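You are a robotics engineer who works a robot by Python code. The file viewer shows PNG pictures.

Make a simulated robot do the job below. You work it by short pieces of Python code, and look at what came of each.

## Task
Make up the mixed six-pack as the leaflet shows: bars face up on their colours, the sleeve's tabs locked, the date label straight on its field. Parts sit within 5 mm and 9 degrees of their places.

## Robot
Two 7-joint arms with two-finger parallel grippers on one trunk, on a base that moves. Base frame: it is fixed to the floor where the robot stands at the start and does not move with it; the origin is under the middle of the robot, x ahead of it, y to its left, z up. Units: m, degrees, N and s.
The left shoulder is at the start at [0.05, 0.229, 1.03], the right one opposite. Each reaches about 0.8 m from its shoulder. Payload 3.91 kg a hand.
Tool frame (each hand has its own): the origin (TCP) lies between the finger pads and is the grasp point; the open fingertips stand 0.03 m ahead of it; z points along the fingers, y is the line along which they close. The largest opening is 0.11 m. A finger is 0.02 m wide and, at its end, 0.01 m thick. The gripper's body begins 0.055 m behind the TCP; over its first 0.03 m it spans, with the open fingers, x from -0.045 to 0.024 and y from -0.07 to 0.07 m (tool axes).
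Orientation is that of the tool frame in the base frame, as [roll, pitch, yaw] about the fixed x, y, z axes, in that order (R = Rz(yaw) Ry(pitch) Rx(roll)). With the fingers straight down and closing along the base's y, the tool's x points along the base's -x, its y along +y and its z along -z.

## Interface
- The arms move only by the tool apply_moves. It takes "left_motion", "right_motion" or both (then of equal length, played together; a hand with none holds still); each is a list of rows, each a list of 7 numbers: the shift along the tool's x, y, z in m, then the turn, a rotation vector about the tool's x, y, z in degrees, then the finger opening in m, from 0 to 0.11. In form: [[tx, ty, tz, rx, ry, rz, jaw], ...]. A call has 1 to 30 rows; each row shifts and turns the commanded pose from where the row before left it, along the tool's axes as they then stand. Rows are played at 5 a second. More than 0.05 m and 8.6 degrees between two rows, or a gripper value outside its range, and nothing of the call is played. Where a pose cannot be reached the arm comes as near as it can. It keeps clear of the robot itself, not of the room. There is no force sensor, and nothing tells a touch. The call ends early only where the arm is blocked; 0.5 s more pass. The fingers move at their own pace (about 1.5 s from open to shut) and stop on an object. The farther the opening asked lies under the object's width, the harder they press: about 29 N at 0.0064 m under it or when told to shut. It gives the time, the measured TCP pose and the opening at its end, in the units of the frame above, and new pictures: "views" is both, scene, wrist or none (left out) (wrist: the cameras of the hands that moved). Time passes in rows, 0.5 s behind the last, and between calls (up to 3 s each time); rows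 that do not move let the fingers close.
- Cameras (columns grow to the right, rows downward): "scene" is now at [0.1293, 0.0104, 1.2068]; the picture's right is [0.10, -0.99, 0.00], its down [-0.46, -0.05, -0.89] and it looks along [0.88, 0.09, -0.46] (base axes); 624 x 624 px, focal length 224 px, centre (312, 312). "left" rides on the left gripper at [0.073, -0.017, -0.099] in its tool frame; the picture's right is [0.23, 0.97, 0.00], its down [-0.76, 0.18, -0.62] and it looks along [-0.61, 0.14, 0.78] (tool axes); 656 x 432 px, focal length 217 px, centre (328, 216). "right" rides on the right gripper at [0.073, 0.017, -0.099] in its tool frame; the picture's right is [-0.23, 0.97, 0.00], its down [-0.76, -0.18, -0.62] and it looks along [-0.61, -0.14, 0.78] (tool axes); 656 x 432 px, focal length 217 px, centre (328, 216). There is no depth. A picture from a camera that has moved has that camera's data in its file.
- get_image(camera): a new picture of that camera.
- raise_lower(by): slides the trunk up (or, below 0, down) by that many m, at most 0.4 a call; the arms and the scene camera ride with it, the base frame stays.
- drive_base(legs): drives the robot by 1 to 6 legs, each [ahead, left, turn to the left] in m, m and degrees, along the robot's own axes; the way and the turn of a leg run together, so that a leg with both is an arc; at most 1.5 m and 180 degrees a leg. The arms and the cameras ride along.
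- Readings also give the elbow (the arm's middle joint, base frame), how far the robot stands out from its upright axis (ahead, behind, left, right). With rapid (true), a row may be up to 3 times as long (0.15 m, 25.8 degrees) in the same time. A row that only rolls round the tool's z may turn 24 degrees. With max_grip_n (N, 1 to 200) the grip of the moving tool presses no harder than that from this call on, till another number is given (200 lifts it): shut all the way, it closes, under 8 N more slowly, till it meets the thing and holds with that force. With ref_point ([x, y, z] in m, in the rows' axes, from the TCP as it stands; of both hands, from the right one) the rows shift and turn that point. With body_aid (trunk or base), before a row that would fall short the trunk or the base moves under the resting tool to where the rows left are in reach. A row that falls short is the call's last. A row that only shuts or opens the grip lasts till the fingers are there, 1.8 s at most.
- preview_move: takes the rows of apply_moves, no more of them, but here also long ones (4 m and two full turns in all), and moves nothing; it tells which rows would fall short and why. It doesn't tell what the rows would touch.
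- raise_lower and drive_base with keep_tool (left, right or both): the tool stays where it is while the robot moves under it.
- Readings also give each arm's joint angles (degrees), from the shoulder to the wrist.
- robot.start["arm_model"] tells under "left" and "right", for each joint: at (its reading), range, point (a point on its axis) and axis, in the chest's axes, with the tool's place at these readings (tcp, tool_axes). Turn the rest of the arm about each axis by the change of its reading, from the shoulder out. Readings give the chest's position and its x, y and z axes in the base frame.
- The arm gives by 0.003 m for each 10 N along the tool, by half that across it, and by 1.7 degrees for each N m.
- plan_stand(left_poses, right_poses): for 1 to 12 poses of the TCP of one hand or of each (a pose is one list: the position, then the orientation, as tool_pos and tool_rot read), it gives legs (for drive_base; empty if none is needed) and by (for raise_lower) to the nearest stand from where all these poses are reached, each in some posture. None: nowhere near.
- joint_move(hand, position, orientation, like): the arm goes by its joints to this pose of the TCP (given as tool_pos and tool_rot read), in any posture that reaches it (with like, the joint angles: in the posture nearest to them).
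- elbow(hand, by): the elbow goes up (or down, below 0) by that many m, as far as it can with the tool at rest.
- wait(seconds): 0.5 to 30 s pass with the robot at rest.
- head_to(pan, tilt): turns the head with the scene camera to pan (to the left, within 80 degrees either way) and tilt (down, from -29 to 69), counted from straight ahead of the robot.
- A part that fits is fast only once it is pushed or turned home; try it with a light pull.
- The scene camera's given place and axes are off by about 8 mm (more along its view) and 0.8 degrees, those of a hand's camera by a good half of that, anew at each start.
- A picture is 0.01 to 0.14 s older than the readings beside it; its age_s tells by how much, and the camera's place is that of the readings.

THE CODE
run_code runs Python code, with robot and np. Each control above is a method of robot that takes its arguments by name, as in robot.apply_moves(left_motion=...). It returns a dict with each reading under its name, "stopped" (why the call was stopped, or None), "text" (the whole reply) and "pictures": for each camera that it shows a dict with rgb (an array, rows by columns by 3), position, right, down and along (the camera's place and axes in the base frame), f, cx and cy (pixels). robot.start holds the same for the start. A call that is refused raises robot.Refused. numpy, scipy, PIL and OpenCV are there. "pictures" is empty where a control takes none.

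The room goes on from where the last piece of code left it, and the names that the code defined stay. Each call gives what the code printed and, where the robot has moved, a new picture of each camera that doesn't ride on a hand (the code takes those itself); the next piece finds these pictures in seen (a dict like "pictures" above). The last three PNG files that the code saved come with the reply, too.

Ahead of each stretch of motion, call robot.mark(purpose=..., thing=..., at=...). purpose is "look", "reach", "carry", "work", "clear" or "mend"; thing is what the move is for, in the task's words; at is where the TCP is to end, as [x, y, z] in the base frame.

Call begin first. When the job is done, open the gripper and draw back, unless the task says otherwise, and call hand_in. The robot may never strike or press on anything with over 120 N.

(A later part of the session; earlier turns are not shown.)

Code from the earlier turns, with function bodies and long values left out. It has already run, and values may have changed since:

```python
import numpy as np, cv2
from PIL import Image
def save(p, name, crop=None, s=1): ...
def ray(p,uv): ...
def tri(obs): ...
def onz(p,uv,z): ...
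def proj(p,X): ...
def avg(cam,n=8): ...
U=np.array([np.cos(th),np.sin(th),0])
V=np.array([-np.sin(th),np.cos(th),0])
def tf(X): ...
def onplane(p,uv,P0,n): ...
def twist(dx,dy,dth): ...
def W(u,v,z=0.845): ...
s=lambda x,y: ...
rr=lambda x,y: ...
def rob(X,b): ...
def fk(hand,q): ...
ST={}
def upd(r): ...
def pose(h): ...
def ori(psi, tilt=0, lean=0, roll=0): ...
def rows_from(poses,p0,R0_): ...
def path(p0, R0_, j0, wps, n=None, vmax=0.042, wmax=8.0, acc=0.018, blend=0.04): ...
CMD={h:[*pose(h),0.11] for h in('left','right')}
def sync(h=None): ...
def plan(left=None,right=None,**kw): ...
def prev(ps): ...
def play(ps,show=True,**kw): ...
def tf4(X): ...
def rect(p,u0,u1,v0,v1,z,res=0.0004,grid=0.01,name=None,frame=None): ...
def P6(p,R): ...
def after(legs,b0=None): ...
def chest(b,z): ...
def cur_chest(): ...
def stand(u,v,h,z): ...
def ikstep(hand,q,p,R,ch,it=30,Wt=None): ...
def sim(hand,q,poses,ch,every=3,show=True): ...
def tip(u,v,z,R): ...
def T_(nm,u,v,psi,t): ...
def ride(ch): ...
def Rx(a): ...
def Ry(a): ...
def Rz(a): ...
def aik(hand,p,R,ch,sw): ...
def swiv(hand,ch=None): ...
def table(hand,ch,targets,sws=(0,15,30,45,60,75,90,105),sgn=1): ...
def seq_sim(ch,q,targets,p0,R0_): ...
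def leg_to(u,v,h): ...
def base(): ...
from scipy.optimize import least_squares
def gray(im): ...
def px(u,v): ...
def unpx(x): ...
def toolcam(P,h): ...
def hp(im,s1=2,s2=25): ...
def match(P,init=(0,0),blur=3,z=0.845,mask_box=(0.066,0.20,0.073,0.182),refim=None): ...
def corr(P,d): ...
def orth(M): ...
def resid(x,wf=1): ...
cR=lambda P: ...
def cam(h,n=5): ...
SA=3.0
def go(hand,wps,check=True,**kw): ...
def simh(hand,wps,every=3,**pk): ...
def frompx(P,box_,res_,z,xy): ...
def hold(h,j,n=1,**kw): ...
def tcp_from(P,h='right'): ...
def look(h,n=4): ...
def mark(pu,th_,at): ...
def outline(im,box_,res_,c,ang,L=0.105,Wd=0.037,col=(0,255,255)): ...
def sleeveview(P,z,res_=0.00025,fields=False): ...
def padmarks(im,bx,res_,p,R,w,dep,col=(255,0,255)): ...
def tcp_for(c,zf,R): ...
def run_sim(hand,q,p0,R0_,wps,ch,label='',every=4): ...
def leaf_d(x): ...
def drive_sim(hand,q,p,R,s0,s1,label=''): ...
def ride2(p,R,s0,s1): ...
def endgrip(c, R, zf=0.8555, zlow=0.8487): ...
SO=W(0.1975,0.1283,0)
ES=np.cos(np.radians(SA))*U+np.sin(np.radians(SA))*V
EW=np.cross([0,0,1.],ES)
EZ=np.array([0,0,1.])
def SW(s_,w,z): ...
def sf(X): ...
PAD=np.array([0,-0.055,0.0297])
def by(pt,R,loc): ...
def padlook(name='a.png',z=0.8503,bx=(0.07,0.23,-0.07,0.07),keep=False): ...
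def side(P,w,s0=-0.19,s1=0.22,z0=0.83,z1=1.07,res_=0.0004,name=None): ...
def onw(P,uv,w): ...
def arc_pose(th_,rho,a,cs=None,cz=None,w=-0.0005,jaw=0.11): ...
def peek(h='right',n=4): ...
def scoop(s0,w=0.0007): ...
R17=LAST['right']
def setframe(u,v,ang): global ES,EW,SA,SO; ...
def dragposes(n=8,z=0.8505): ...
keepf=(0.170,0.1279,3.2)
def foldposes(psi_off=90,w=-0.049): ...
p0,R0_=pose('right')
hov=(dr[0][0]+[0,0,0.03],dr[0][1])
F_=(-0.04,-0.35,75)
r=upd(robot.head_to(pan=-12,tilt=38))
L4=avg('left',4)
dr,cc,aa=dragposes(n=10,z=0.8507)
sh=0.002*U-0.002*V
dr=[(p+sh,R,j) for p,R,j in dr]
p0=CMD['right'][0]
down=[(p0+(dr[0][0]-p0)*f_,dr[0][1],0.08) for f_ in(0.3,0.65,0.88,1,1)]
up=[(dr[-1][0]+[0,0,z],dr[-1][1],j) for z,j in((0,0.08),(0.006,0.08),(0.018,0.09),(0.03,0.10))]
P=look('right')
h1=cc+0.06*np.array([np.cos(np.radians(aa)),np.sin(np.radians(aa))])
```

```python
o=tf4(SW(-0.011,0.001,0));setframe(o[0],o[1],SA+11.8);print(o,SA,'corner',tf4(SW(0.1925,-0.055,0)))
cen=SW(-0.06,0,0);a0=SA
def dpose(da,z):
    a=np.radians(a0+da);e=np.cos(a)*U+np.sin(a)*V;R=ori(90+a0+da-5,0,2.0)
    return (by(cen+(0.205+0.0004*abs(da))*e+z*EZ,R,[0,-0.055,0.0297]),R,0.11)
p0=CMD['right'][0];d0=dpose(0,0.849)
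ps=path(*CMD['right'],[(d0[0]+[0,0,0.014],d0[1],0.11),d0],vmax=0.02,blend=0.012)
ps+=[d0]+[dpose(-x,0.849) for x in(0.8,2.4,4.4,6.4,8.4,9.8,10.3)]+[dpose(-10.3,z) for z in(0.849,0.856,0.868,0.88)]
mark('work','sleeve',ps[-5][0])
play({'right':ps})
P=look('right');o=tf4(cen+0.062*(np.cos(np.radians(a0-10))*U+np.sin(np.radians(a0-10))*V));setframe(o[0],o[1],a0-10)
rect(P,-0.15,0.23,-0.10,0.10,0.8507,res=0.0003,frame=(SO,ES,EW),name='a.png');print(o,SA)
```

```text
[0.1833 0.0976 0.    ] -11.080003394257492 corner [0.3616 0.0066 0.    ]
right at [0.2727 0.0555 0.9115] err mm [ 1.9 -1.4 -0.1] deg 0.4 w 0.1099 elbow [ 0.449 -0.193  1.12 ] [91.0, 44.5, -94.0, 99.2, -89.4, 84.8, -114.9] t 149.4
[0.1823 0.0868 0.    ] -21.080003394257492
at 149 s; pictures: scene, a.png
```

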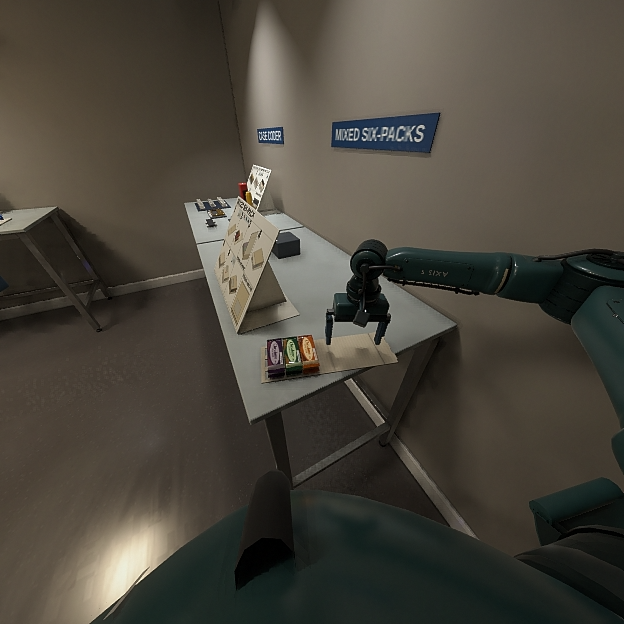

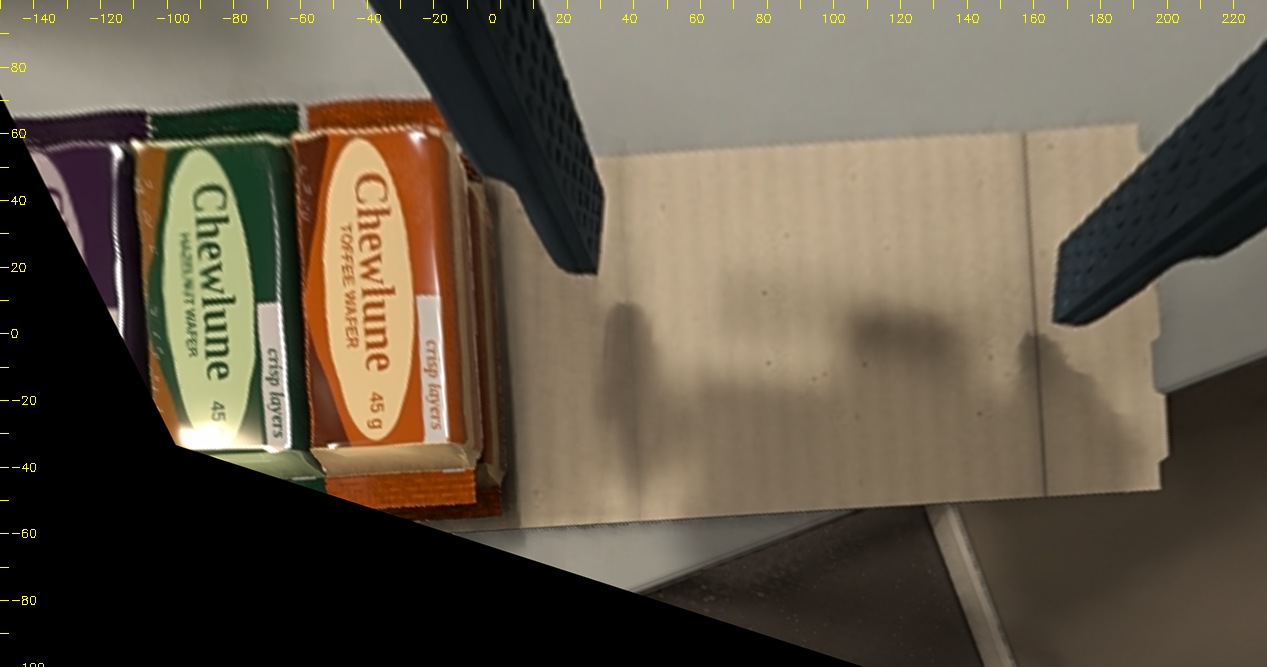

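```python
o=tf4(SW(0.0024,-0.004,0));setframe(o[0],o[1],SA+3.5);print(o,SA,'corner',tf4(SW(0.1925,-0.055,0)),'finger far side',tf4(SW(0.179,-0.041,0)))
WF=-0.051
def pz(s_,z,a,jaw=0.11,w=None):
    R=ori(SA+90,0,a);return (by(SW(s_,WF if w is None else w,z),R,[0,-jaw/2,0.0297]),R,jaw)
under=pz(0.179,0.826,45);mark('reach','sleeve flap',under[0])
wp=[pz(0.222,0.878,40),pz(0.214,0.862,45)+(0.02,),under+(0.012,)]
q,mu=simh('right',wp,every=3,blend=0.012)
r=prev(plan(right=wp,blend=0.012))
if 'every row is in reach' in r['text'] and mu<0.53:
    go('right',wp,blend=0.012);P=look('right');p,R,_=CMD['right'];print('pad',sf(p+R@PAD));save(np.rot90(P['rgb'],2),'b.png',s=2)
    rect(P,0.05,0.25,-0.09,0.07,0.8507,res=0.0002,frame=(SO,ES,EW),name='a.png')
```

```text
[0.1831 0.0822 0.    ] -17.580003394257492 corner [ 0.35   -0.0284  0.    ] finger far side [ 0.3414 -0.0109  0.    ]
0 [0.279 0.049 0.913] q [  90.   48.  -93.  101.  -88.   83. -117.] e 0.0 elb [ 0.46  -0.207  1.117]
3 [0.328 0.002 0.927] q [  84.   69.  -86.  106.  -72.   72. -142.] e 0.0 elb [ 0.498 -0.313  1.104]
6 [ 0.356 -0.026  0.927] q [  77.   78.  -84.  101.  -52.   68. -165.] e 0.0 elb [ 0.502 -0.363  1.099]
9 [ 0.336 -0.02   0.901] q [  74.   76.  -86.  102.  -52.   63. -166.] e 0.0 elb [ 0.501 -0.353  1.091]
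11 [ 0.321 -0.015  0.886] q [  73.   74.  -87.  103.  -53.   59. -166.] e 0.0 elb [ 0.501 -0.345  1.086]
every row is in reach
right at [ 0.3217 -0.0141  0.8845] err mm [ 0.4  1.  -1.4] deg 0.25 w 0.1099 elbow [ 0.498 -0.343  1.085] [70.2, 73.4, -84.2, 102.0, -53.8, 60.0, -165.4] t 152.3
pad [ 0.178  -0.0505  0.8247]
at 152 s; pictures: scene, b.png, a.png
```

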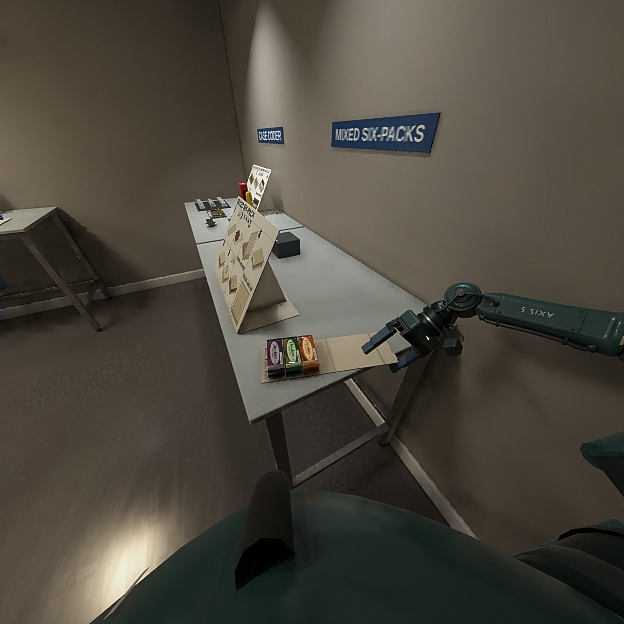

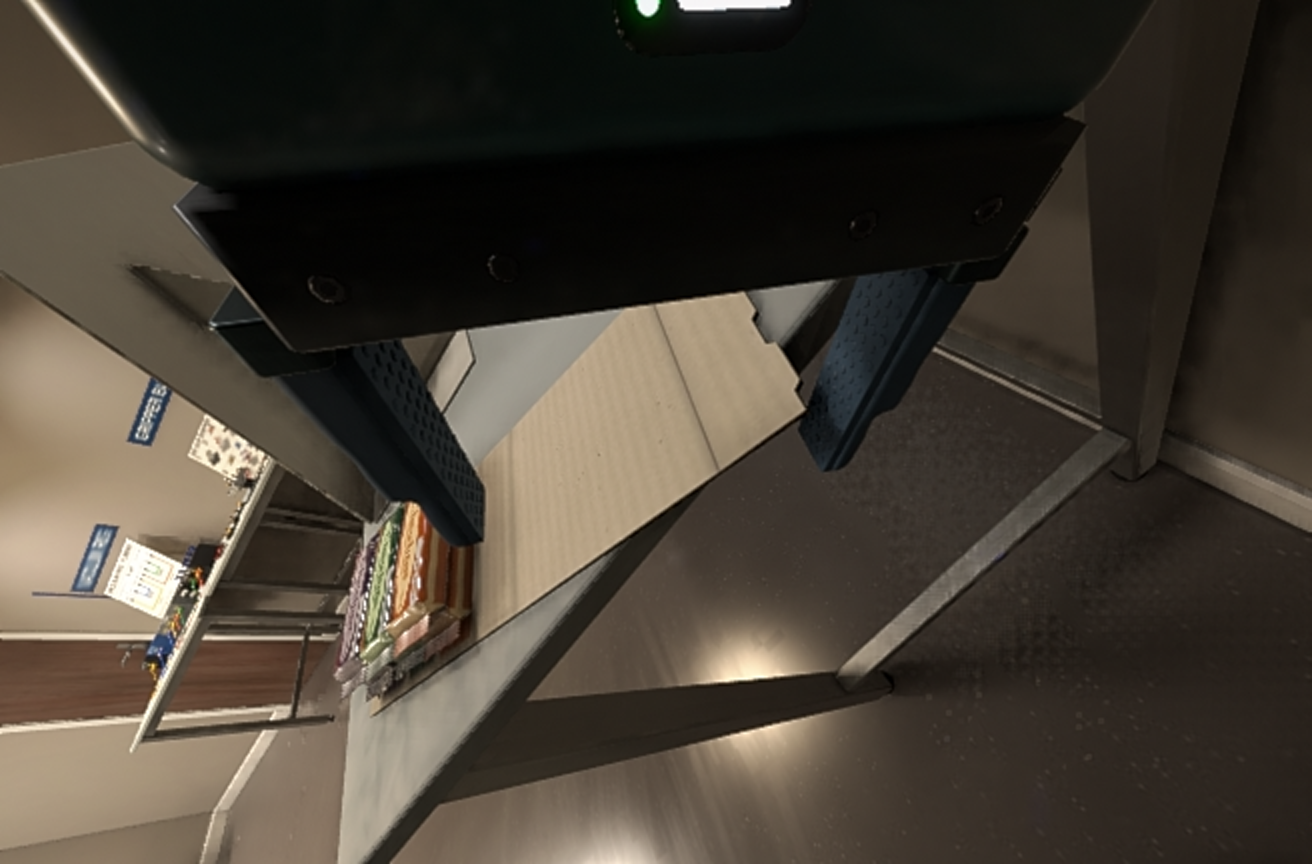

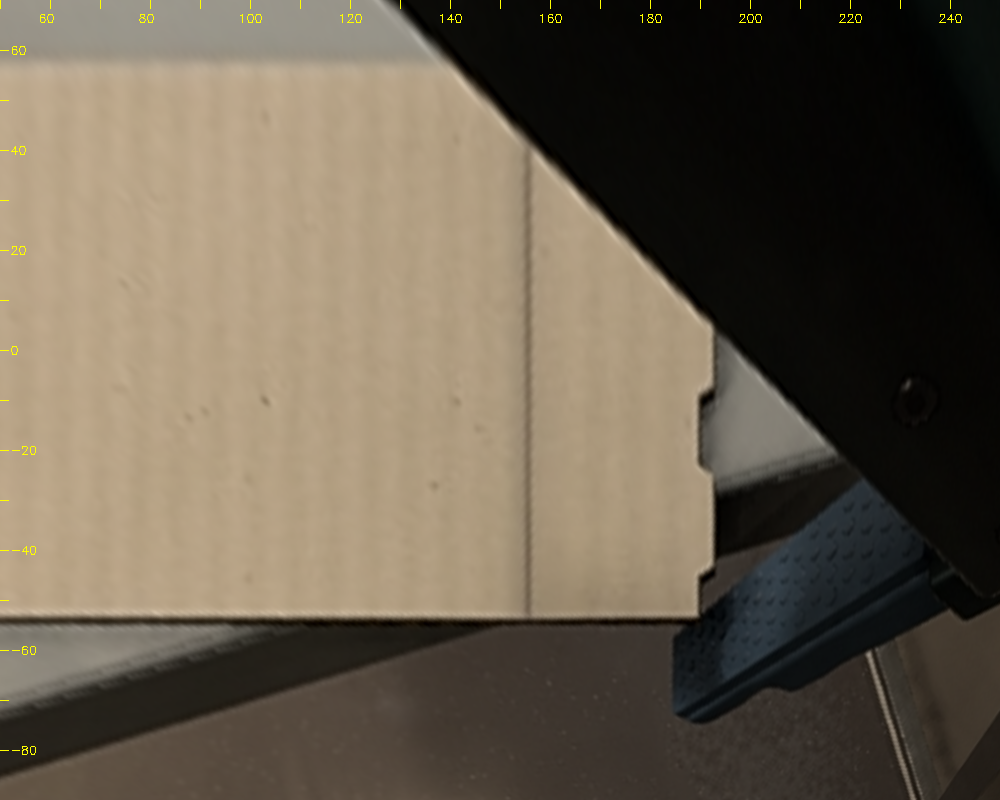

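```python
o=tf4(SW(-0.003,0.0015,0));setframe(o[0],o[1],SA);WF=-0.0475
def upz(t,d,a):
    tr,ar=np.radians(t),np.radians(min(a,90-t))
    return pz(0.196*np.cos(tr)-d*np.sin(ar)+0.002*np.sin(tr),0.8505+0.196*np.sin(tr)-d*np.cos(ar)-0.002*np.cos(tr),a)
KF=[(-0.8,.028,45),(1.5,.028,45),(5,.028,45),(10,.028,45),(16,.029,45),(23,.031,45),(30,.034,45),(37,.038,45),(43,.042,45),(47,.045,44)]
f1=[upz(*k) for k in KF];mark('work','sleeve back wall',upz(91,.06,8)[0])
r=prev({'right':f1})
if 'every row is in reach' in r['text']:
    play({'right':f1});P,(p,R)=peek();print('pad',sf(p+R@PAD));save(np.rot90(P['rgb'],2),'b.png',s=2)
    side(P,-0.055,-0.10,0.2,0.83,1.03,0.0003,'a.png');save(avg('scene',3),'c.png',(240,230,440,400),5)
```

```text
every row is in reach
right at [0.2489 0.0142 1.0194] err mm [1.  0.8 0.3] deg 0.35 w 0.1099 elbow [ 0.492 -0.297  1.114] [88.5, 65.8, -80.3, 109.0, -55.8, 66.9, -139.1] t 154.8
pad [ 0.1043 -0.0474  0.9596]
at 155 s; pictures: scene, b.png, a.png, c.png
```

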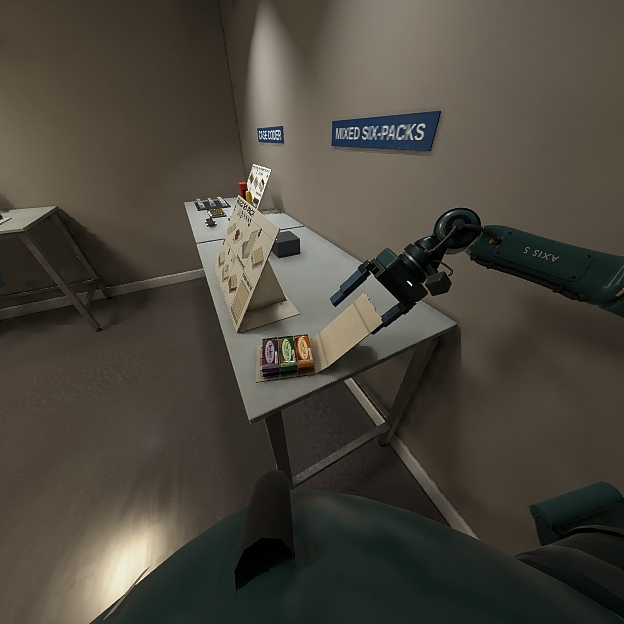

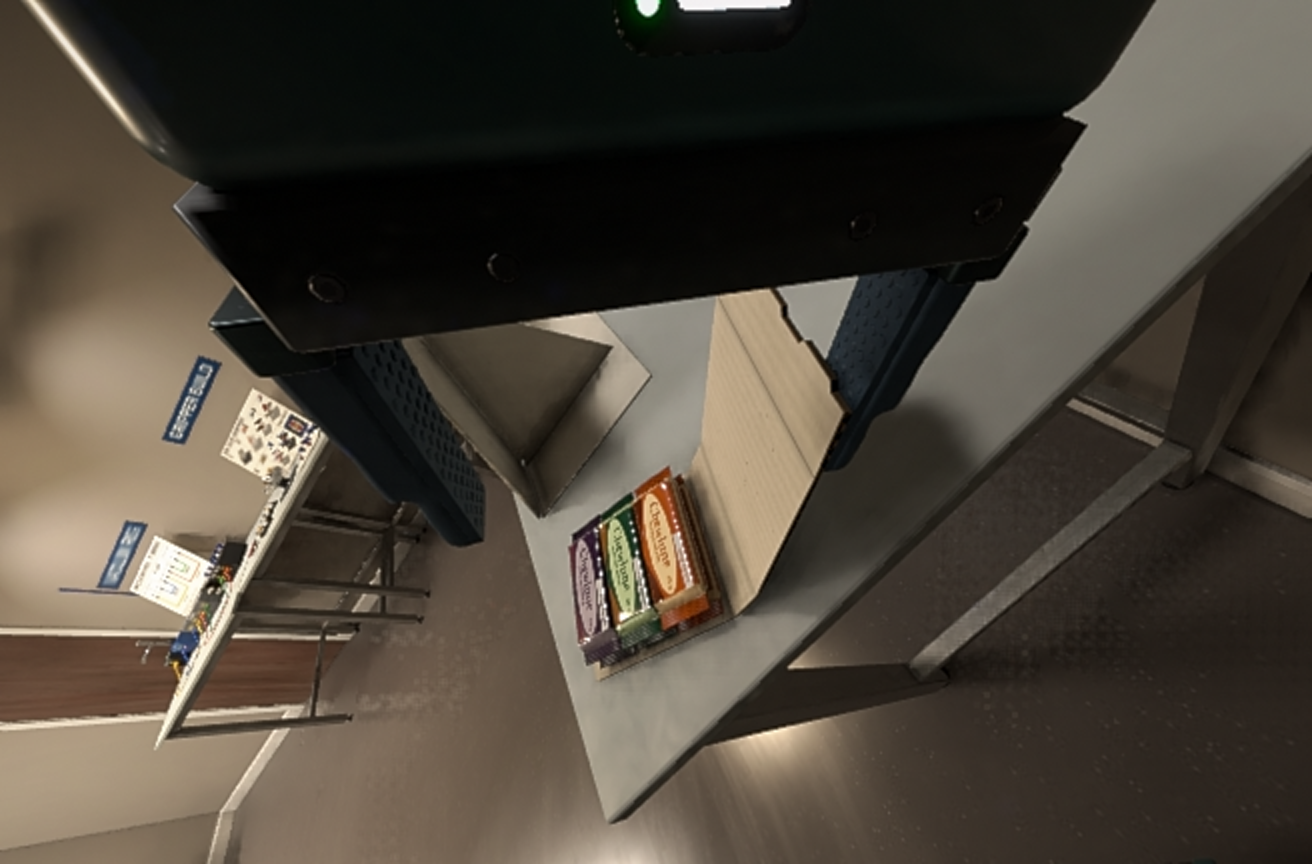

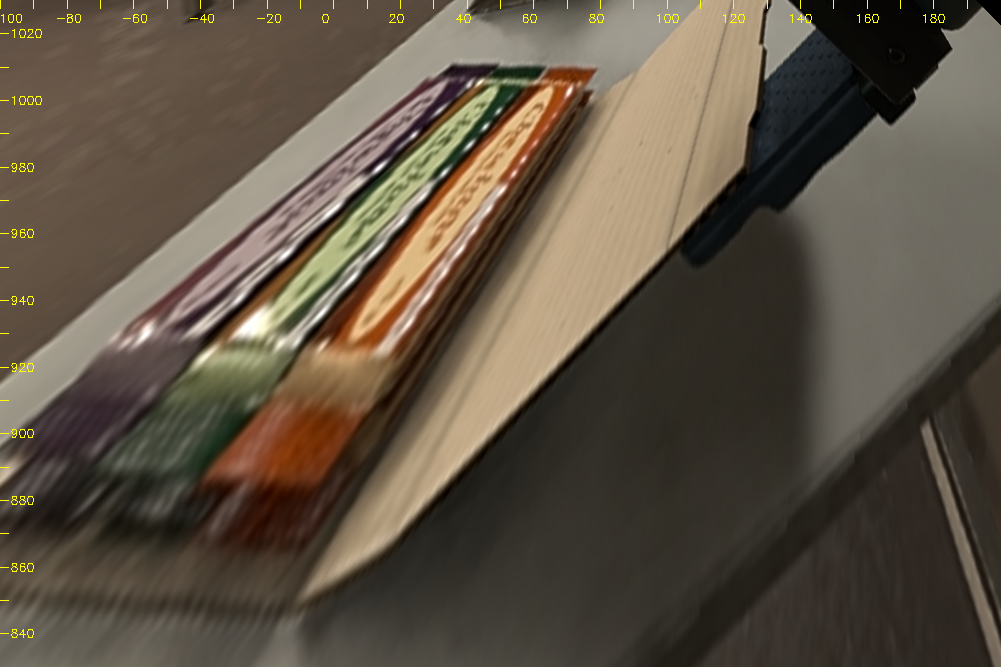

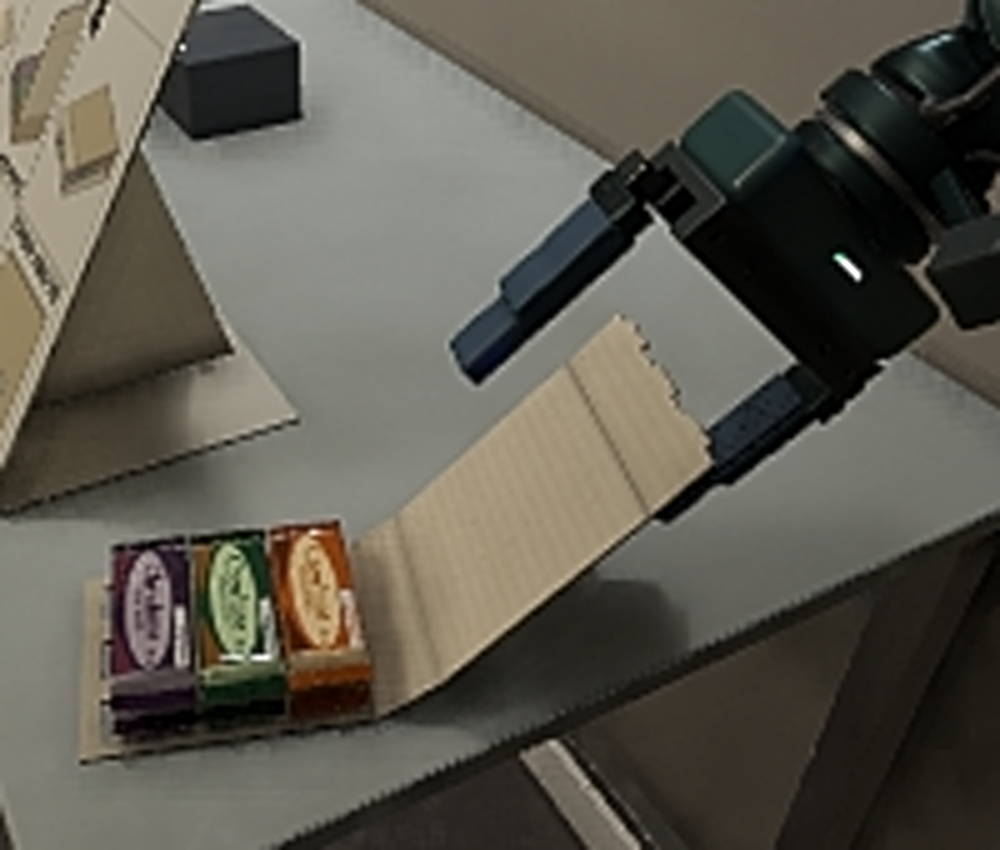

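```python
LW,LL,LF,LT,LB=0.0358,0.1227,0.034,0.0033,0.1333
ZI=0.8507
def model(x):
    u,v,a,t1,t2,t3=x;o=W(u,v,ZI);es=np.cos(np.radians(a))*U+np.sin(np.radians(a))*V;ew=np.cross(EZ,es)
    d=lambda t:np.cos(np.radians(t))*es+np.sin(np.radians(t))*EZ
    c={'e':o-LB*es,'s':o-0.1215*es,'1':o};c['2']=o+LW*d(t1);c['3']=c['2']+LL*d(t1+t2);c['f']=c['3']+LF*d(t1+t2+t3)
    M={}
    for k,p in c.items(): M[k+'n']=p-0.055*ew;M[k+'f']=p+0.055*ew
    return M
def fit(obs,x0,prior=None):
    def rs(x):
        M=model(x);r=list(np.concatenate([proj(P_,M[k])-uv for P_,k,uv in obs]))
        r+=list((np.array(x)-x0)/(prior if prior is not None else [0.05,0.05,30,60,60,60]));return r
    s_=least_squares(rs,x0,x_scale=[.001,.001,1,1,1,1]);print('fit',s_.x.round(4),'res',np.round(s_.fun[:-6],1));return s_.x
def overlay(P_,x,name,rot=True,s=2,crop=None):
    im=cv2.resize(P_['rgb'].astype(np.uint8),None,fx=s,fy=s,interpolation=cv2.INTER_CUBIC);M=model(x)
    for a_,b_ in[('en','ef'),('1n','1f'),('2n','2f'),('3n','3f'),('fn','ff')]+[(i+k,j+k) for k in'nf' for i,j in(('e','1'),('1','2'),('2','3'),('3','f'))]:
        cv2.line(im,tuple(np.round(proj(P_,M[a_])*s*16-8).astype(int)),tuple(np.round(proj(P_,M[b_])*s*16-8).astype(int)),(0,255,255),1,cv2.LINE_AA,4)
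    if rot: im=np.ascontiguousarray(np.rot90(im,2))
    if crop: im=im[crop[1]*s:crop[3]*s,crop[0]*s:crop[2]*s]
    Image.fromarray(im).save(name)
o=tf4(SO);X=fit([(P,'en',rr(597,679)),(P,'1n',rr(735,615)),(P,'2n',rr(757,594)),(P,'3n',rr(820,472)),(P,'fn',rr(846,411)),(P,'2f',rr(702,446)),(P,'3f',rr(717,296))],np.array([o[0],o[1],SA,32,15,1]));print(o,SA)
overlay(P,X,'a.png',s=5,crop=(270,130,450,350))
```

```text
fit [  0.1689   0.0881 -18.0945  29.3905  17.349    3.509 ] res [ 1.  -1.6  1.3 -0.9 -0.5 -0.2  0.6 -1.2  0.2  0.9 -0.1  1.7 -1.1  1.7]
[0.1807 0.0845 0.    ] -17.580003394257492
at 155 s; pictures: a.png
```

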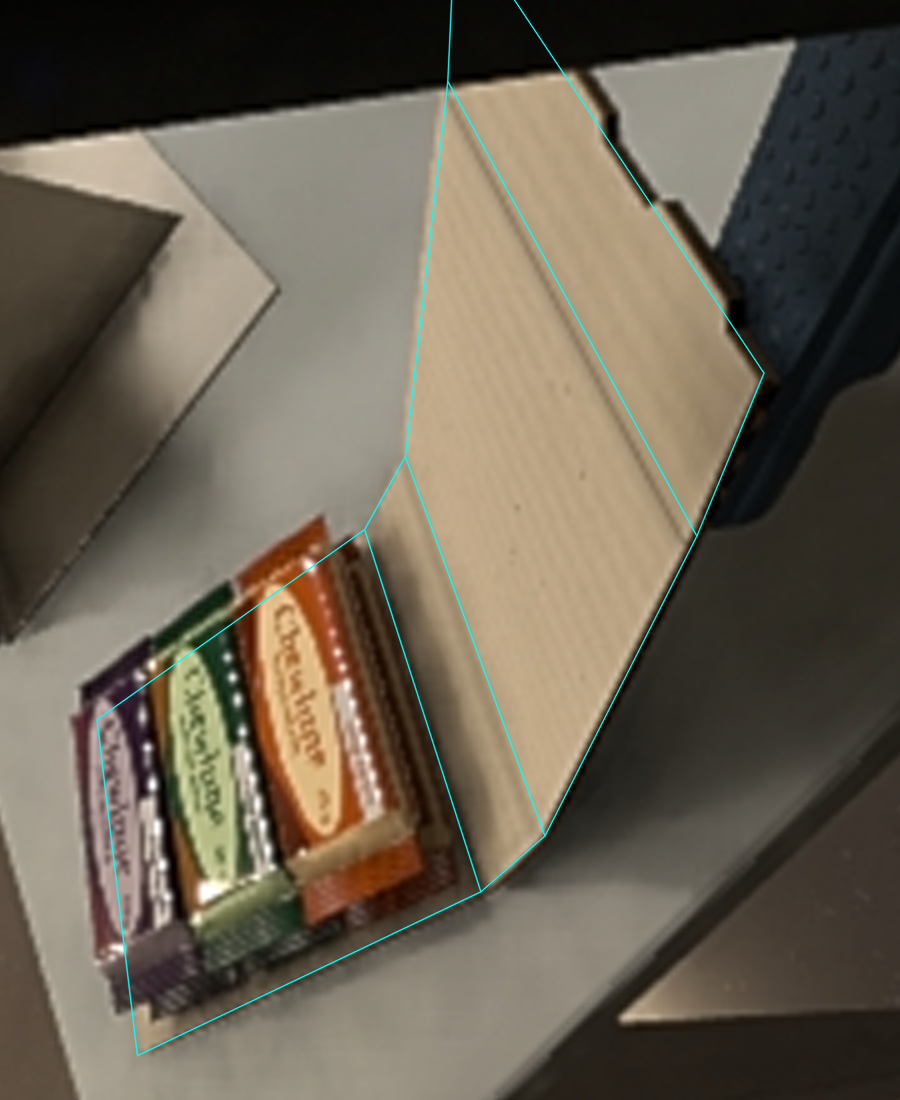

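```python
setframe(X[0],X[1],X[2]);print('pad now',sf(p+R@PAD),'cmd',sf(CMD['right'][0]+CMD['right'][1]@PAD))
WF=sf(CMD['right'][0]+CMD['right'][1]@PAD)[1]
def lidpt(t1,t2,r,off=0.0035):
    a,b_=np.radians(t1),np.radians(t1+t2)
    return LW*np.cos(a)+r*np.cos(b_)+off*np.sin(b_),ZI+LW*np.sin(a)+r*np.sin(b_)-off*np.cos(b_)
print(lidpt(29.4,17.3,0.122))
K2=[(32,19,.122,42,0),(37,22,.121,37,0),(43,25.5,.119,30,.001),(49,29,.116,24,.003),(55,32.5,.112,18,.005),(61,36,.108,13,.007),(66,39,.104,10,.009),(70,42,.102,10,.010),(72,43,.101,10,.010)]
f2=[pz(*lidpt(t1,t2,r),a,w=WF+dw) for t1,t2,r,a,dw in K2]
r=prev({'right':f2})
if 'every row is in reach' in r['text']:
    play({'right':f2});P,(p,R)=peek();print('pad',sf(p+R@PAD));save(np.rot90(P['rgb'],2),'b.png',s=2)
    side(P,-0.055,-0.16,0.1,0.83,1.07,0.0003,'a.png');save(avg('scene',3),'c.png',(220,220,400,400),5)
```

```text
pad now [ 0.117  -0.0462  0.9596] cmd [ 0.1172 -0.0463  0.9596]
(np.float64(0.11740649814704292), np.float64(0.9546622665783558))
every row is in reach
right at [0.0828 0.0805 1.0189] err mm [-1.2  2.8  2.3] deg 0.1 w 0.1099 elbow [ 0.357 -0.113  1.187] [104.7, 20.6, -92.4, 92.9, -73.5, 82.4, -105.3] t 157.0
pad [-0.0293 -0.0336  0.9794]
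at 158 s; pictures: scene, b.png, a.png, c.png
```

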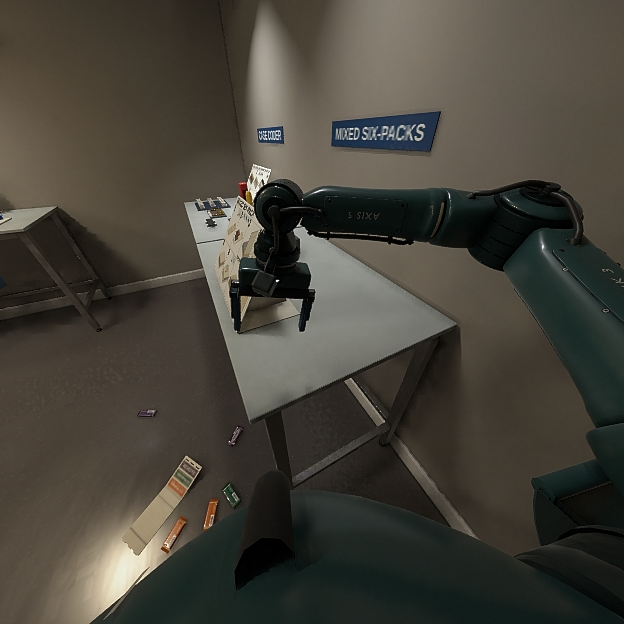

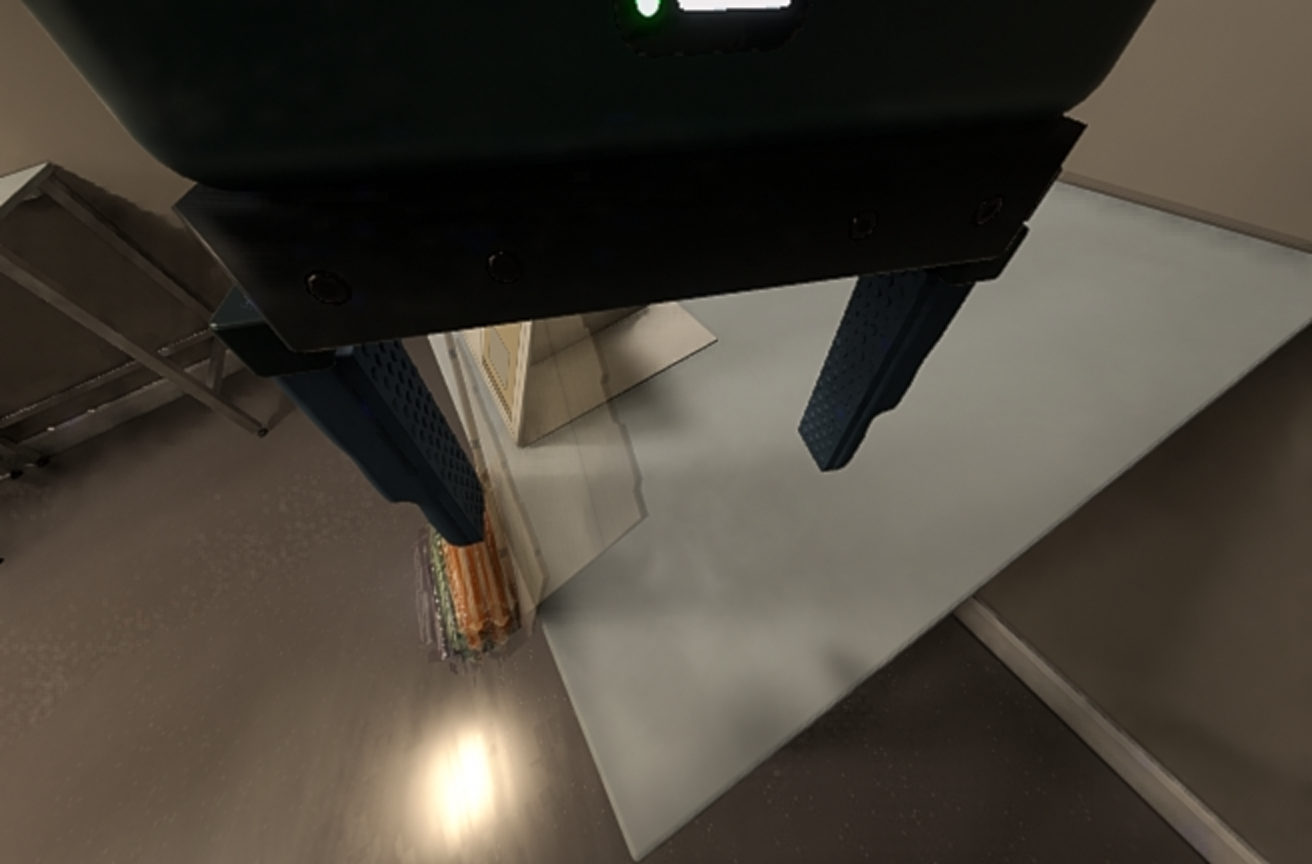

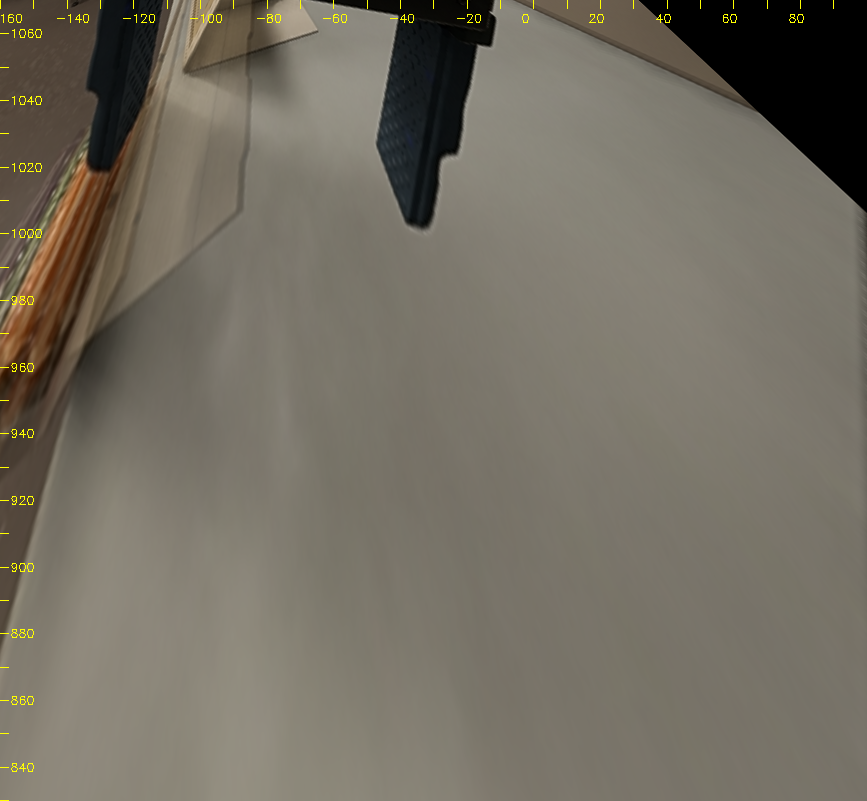

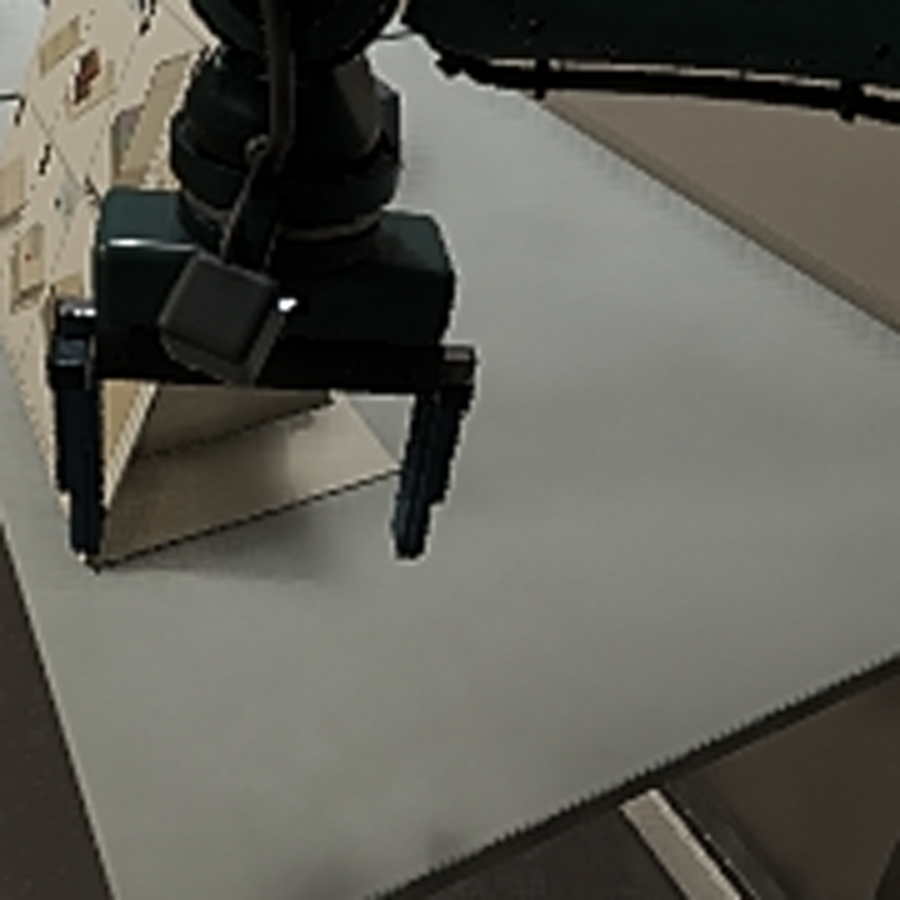

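```python
S6=avg('scene',5);L5=avg('left',5);R18=avg('right',5)
save(S6,'a.png',(90,380,310,600),5);save(np.rot90(L5['rgb'],2),'b.png',s=2);save(np.rot90(R18['rgb'],2),'c.png',s=2)
for nm,uv in dict(cA=(147,413),cB=(236,435),h=(231,495),tA=(210,514),tB=(174,534),sl0=(193,462),sl1=(130,548)).items(): print(nm,tf(onz(S6,uv,0.008)))
print(base(),ST['chest position'],ST['trunk travel left (down, up)'])
```

```text
cA [-0.533  0.798  0.008]
cB [-0.102  0.435  0.008]
h [-0.18   0.186  0.008]
tA [-0.273  0.162  0.008]
tB [-0.41   0.165  0.008]
sl0 [-0.319  0.405  0.008]
sl1 [-0.564  0.201  0.008]
(array([-0.042, -0.349]), 74.4) [0.5811, -0.4801, 1.1148] [-0.334, 0.169]
at 158 s; pictures: a.png, b.png, c.png
```

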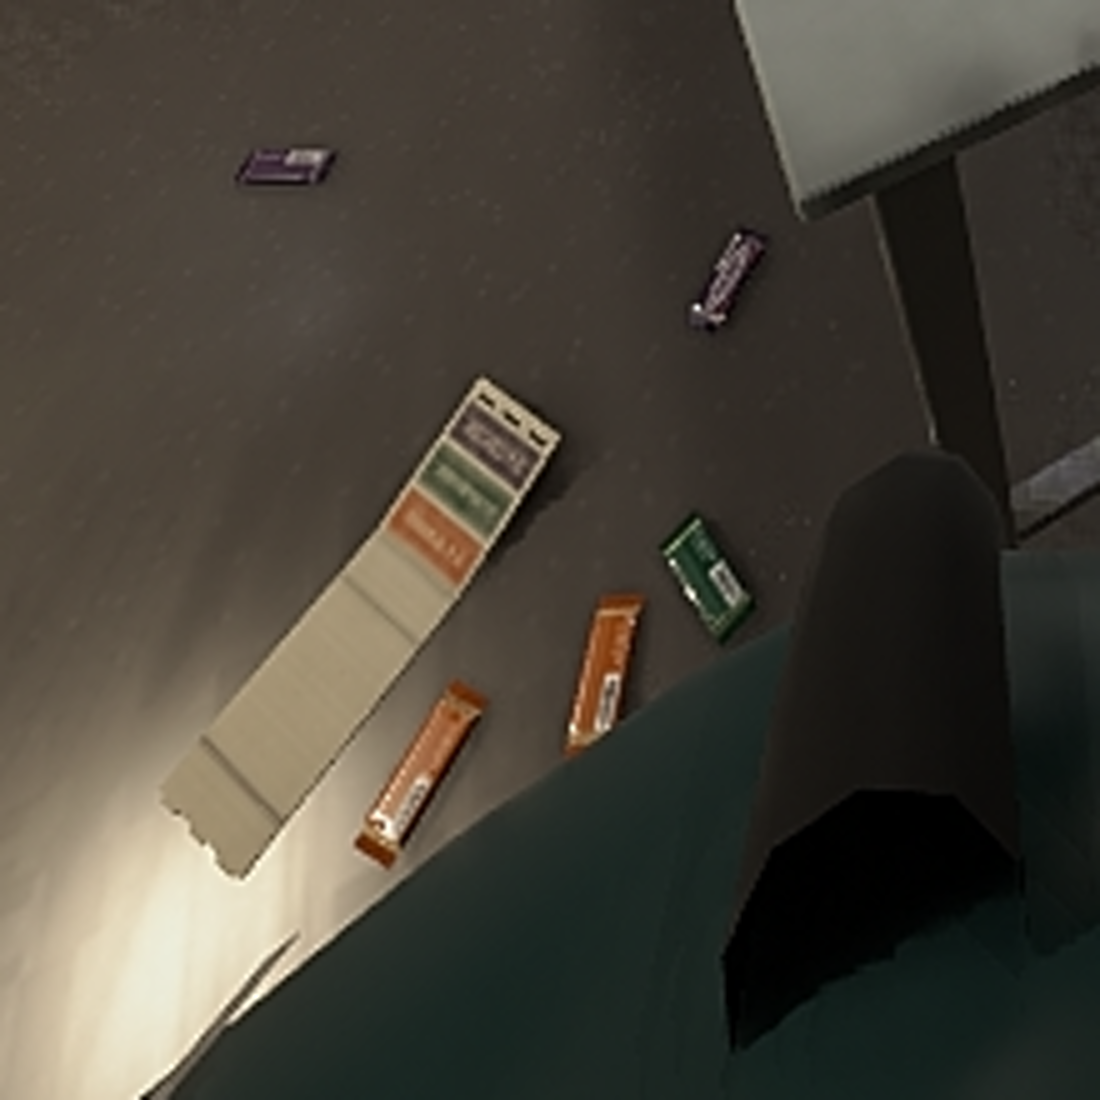

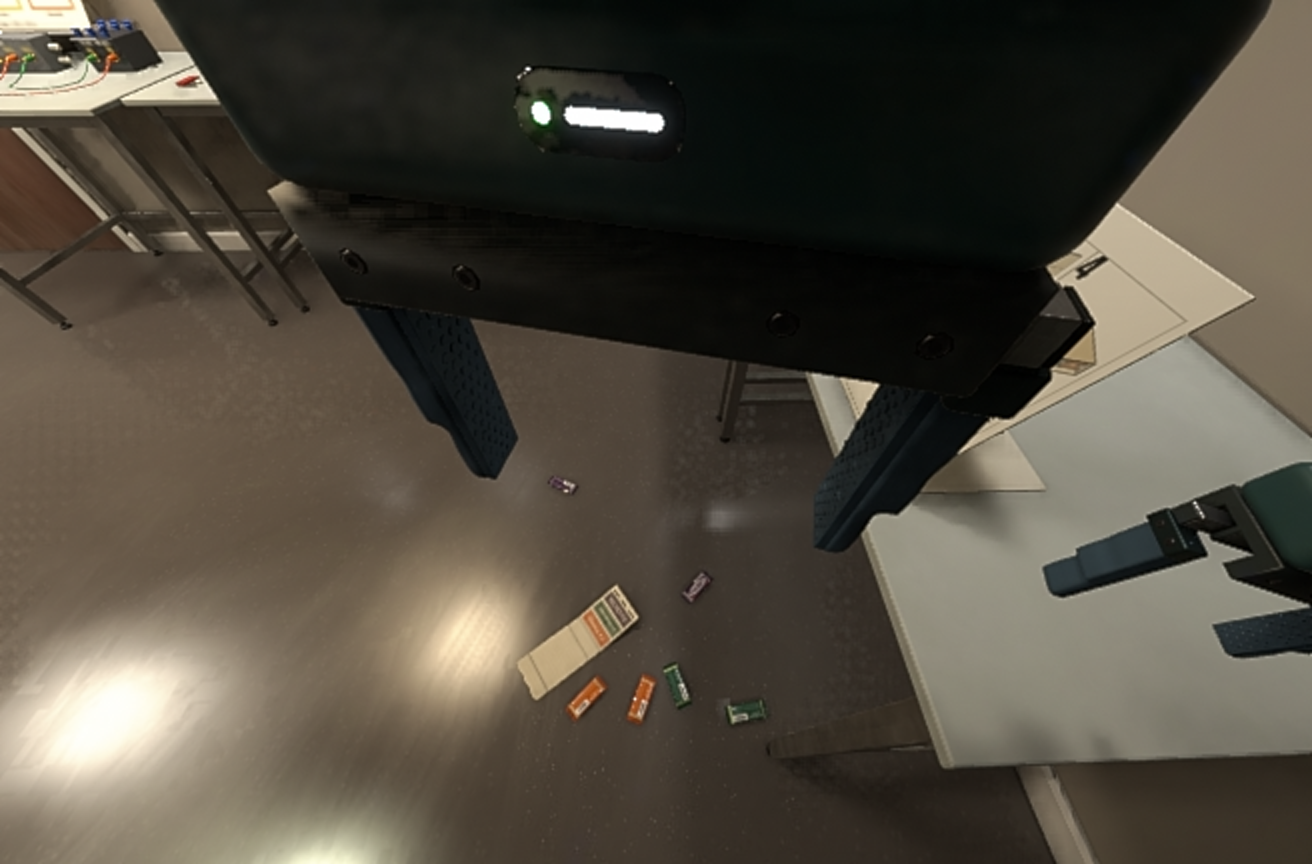

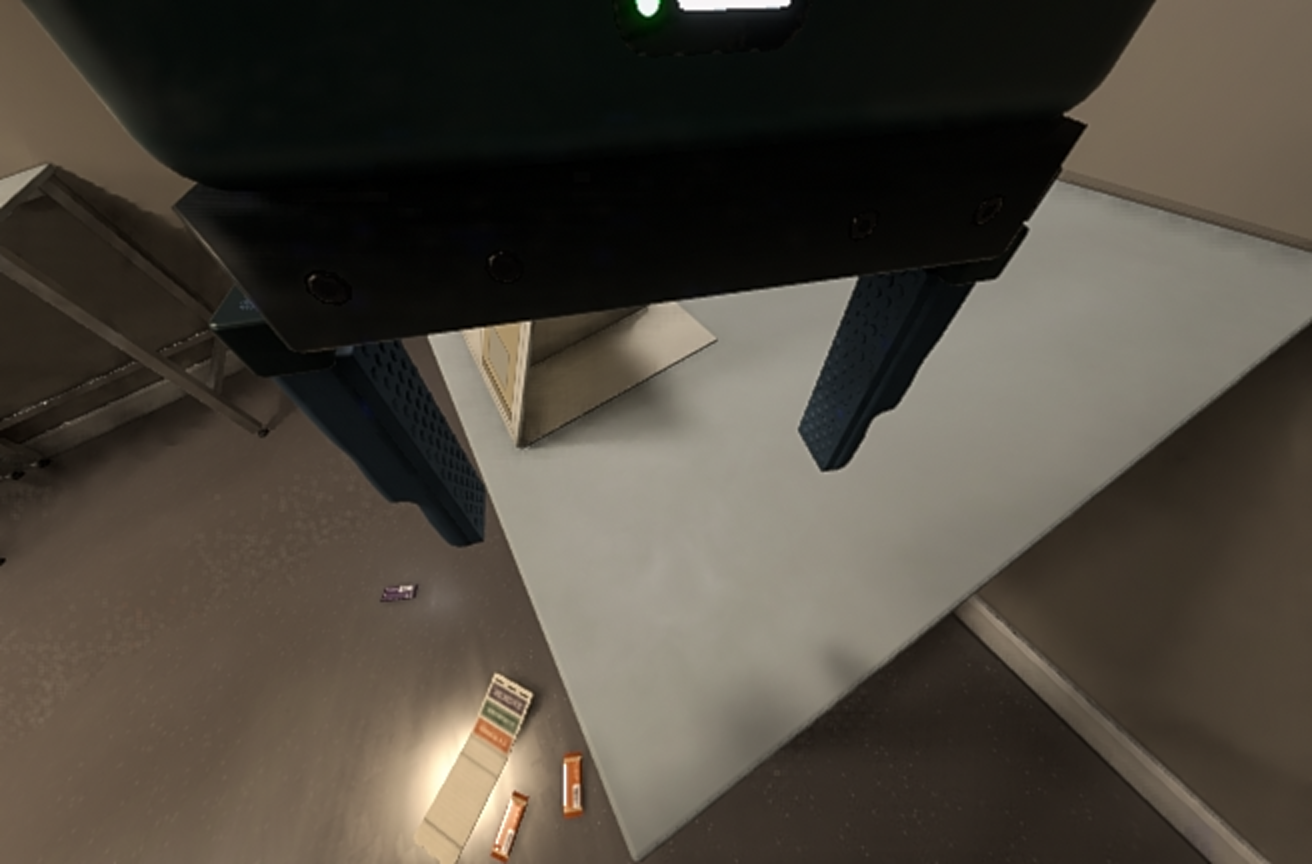

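```python
cL5=L5;cR18=cR(R18)
fb=(-0.72,0.12,0.02,0.52)
Image.fromarray(np.vstack([rect(Q,*fb,0.008,res=0.0008,grid=0.05) for Q in(S6,L5)])).save('a.png')
s=lambda x,y:(90+x/5,380+y/5)
for nm,o in dict(e1=[(S6,s(481,375)),(L5,rr(616,585)),(cR18,rr(495,673))],e2=[(S6,s(563,434)),(L5,rr(639,617)),(cR18,rr(535,692))],f1=[(S6,s(160,795)),(L5,rr(517,663)),(cR18,rr(416,836))],f2=[(S6,s(243,877)),(L5,rr(538,698))]).items():
    X_,e=tri(o);print(nm,tf(X_),e)
for h in('left','right'):
  for psi in(0,90,180,270):
    q=robot.plan_stand(**{h+'_poses':[P6(W(-0.41,0.165,0.034),ori(psi))]})
    print(h,psi,q['text'].replace('\n',' '), after(q['legs']) if q.get('legs') is not None else None)
```

```text
e1 [-0.351  0.455  0.009] [0.0044 0.007  0.0071]
e2 [-0.285  0.368 -0.005] [0.0026 0.0061 0.0063]
f1 [-0.627  0.272 -0.053] [0.004  0.0075 0.0054]
f2 [-0.566  0.193 -0.077] [0.005 0.005]
left 0 legs: None by: None None
left 90 legs: None by: None None
left 180 legs: None by: None None
left 270 legs: None by: None None
right 0 legs: None by: None None
right 90 legs: None by: None None
right 180 legs: None by: None None
right 270 legs: None by: None None
at 158 s; pictures: scene, a.png
```

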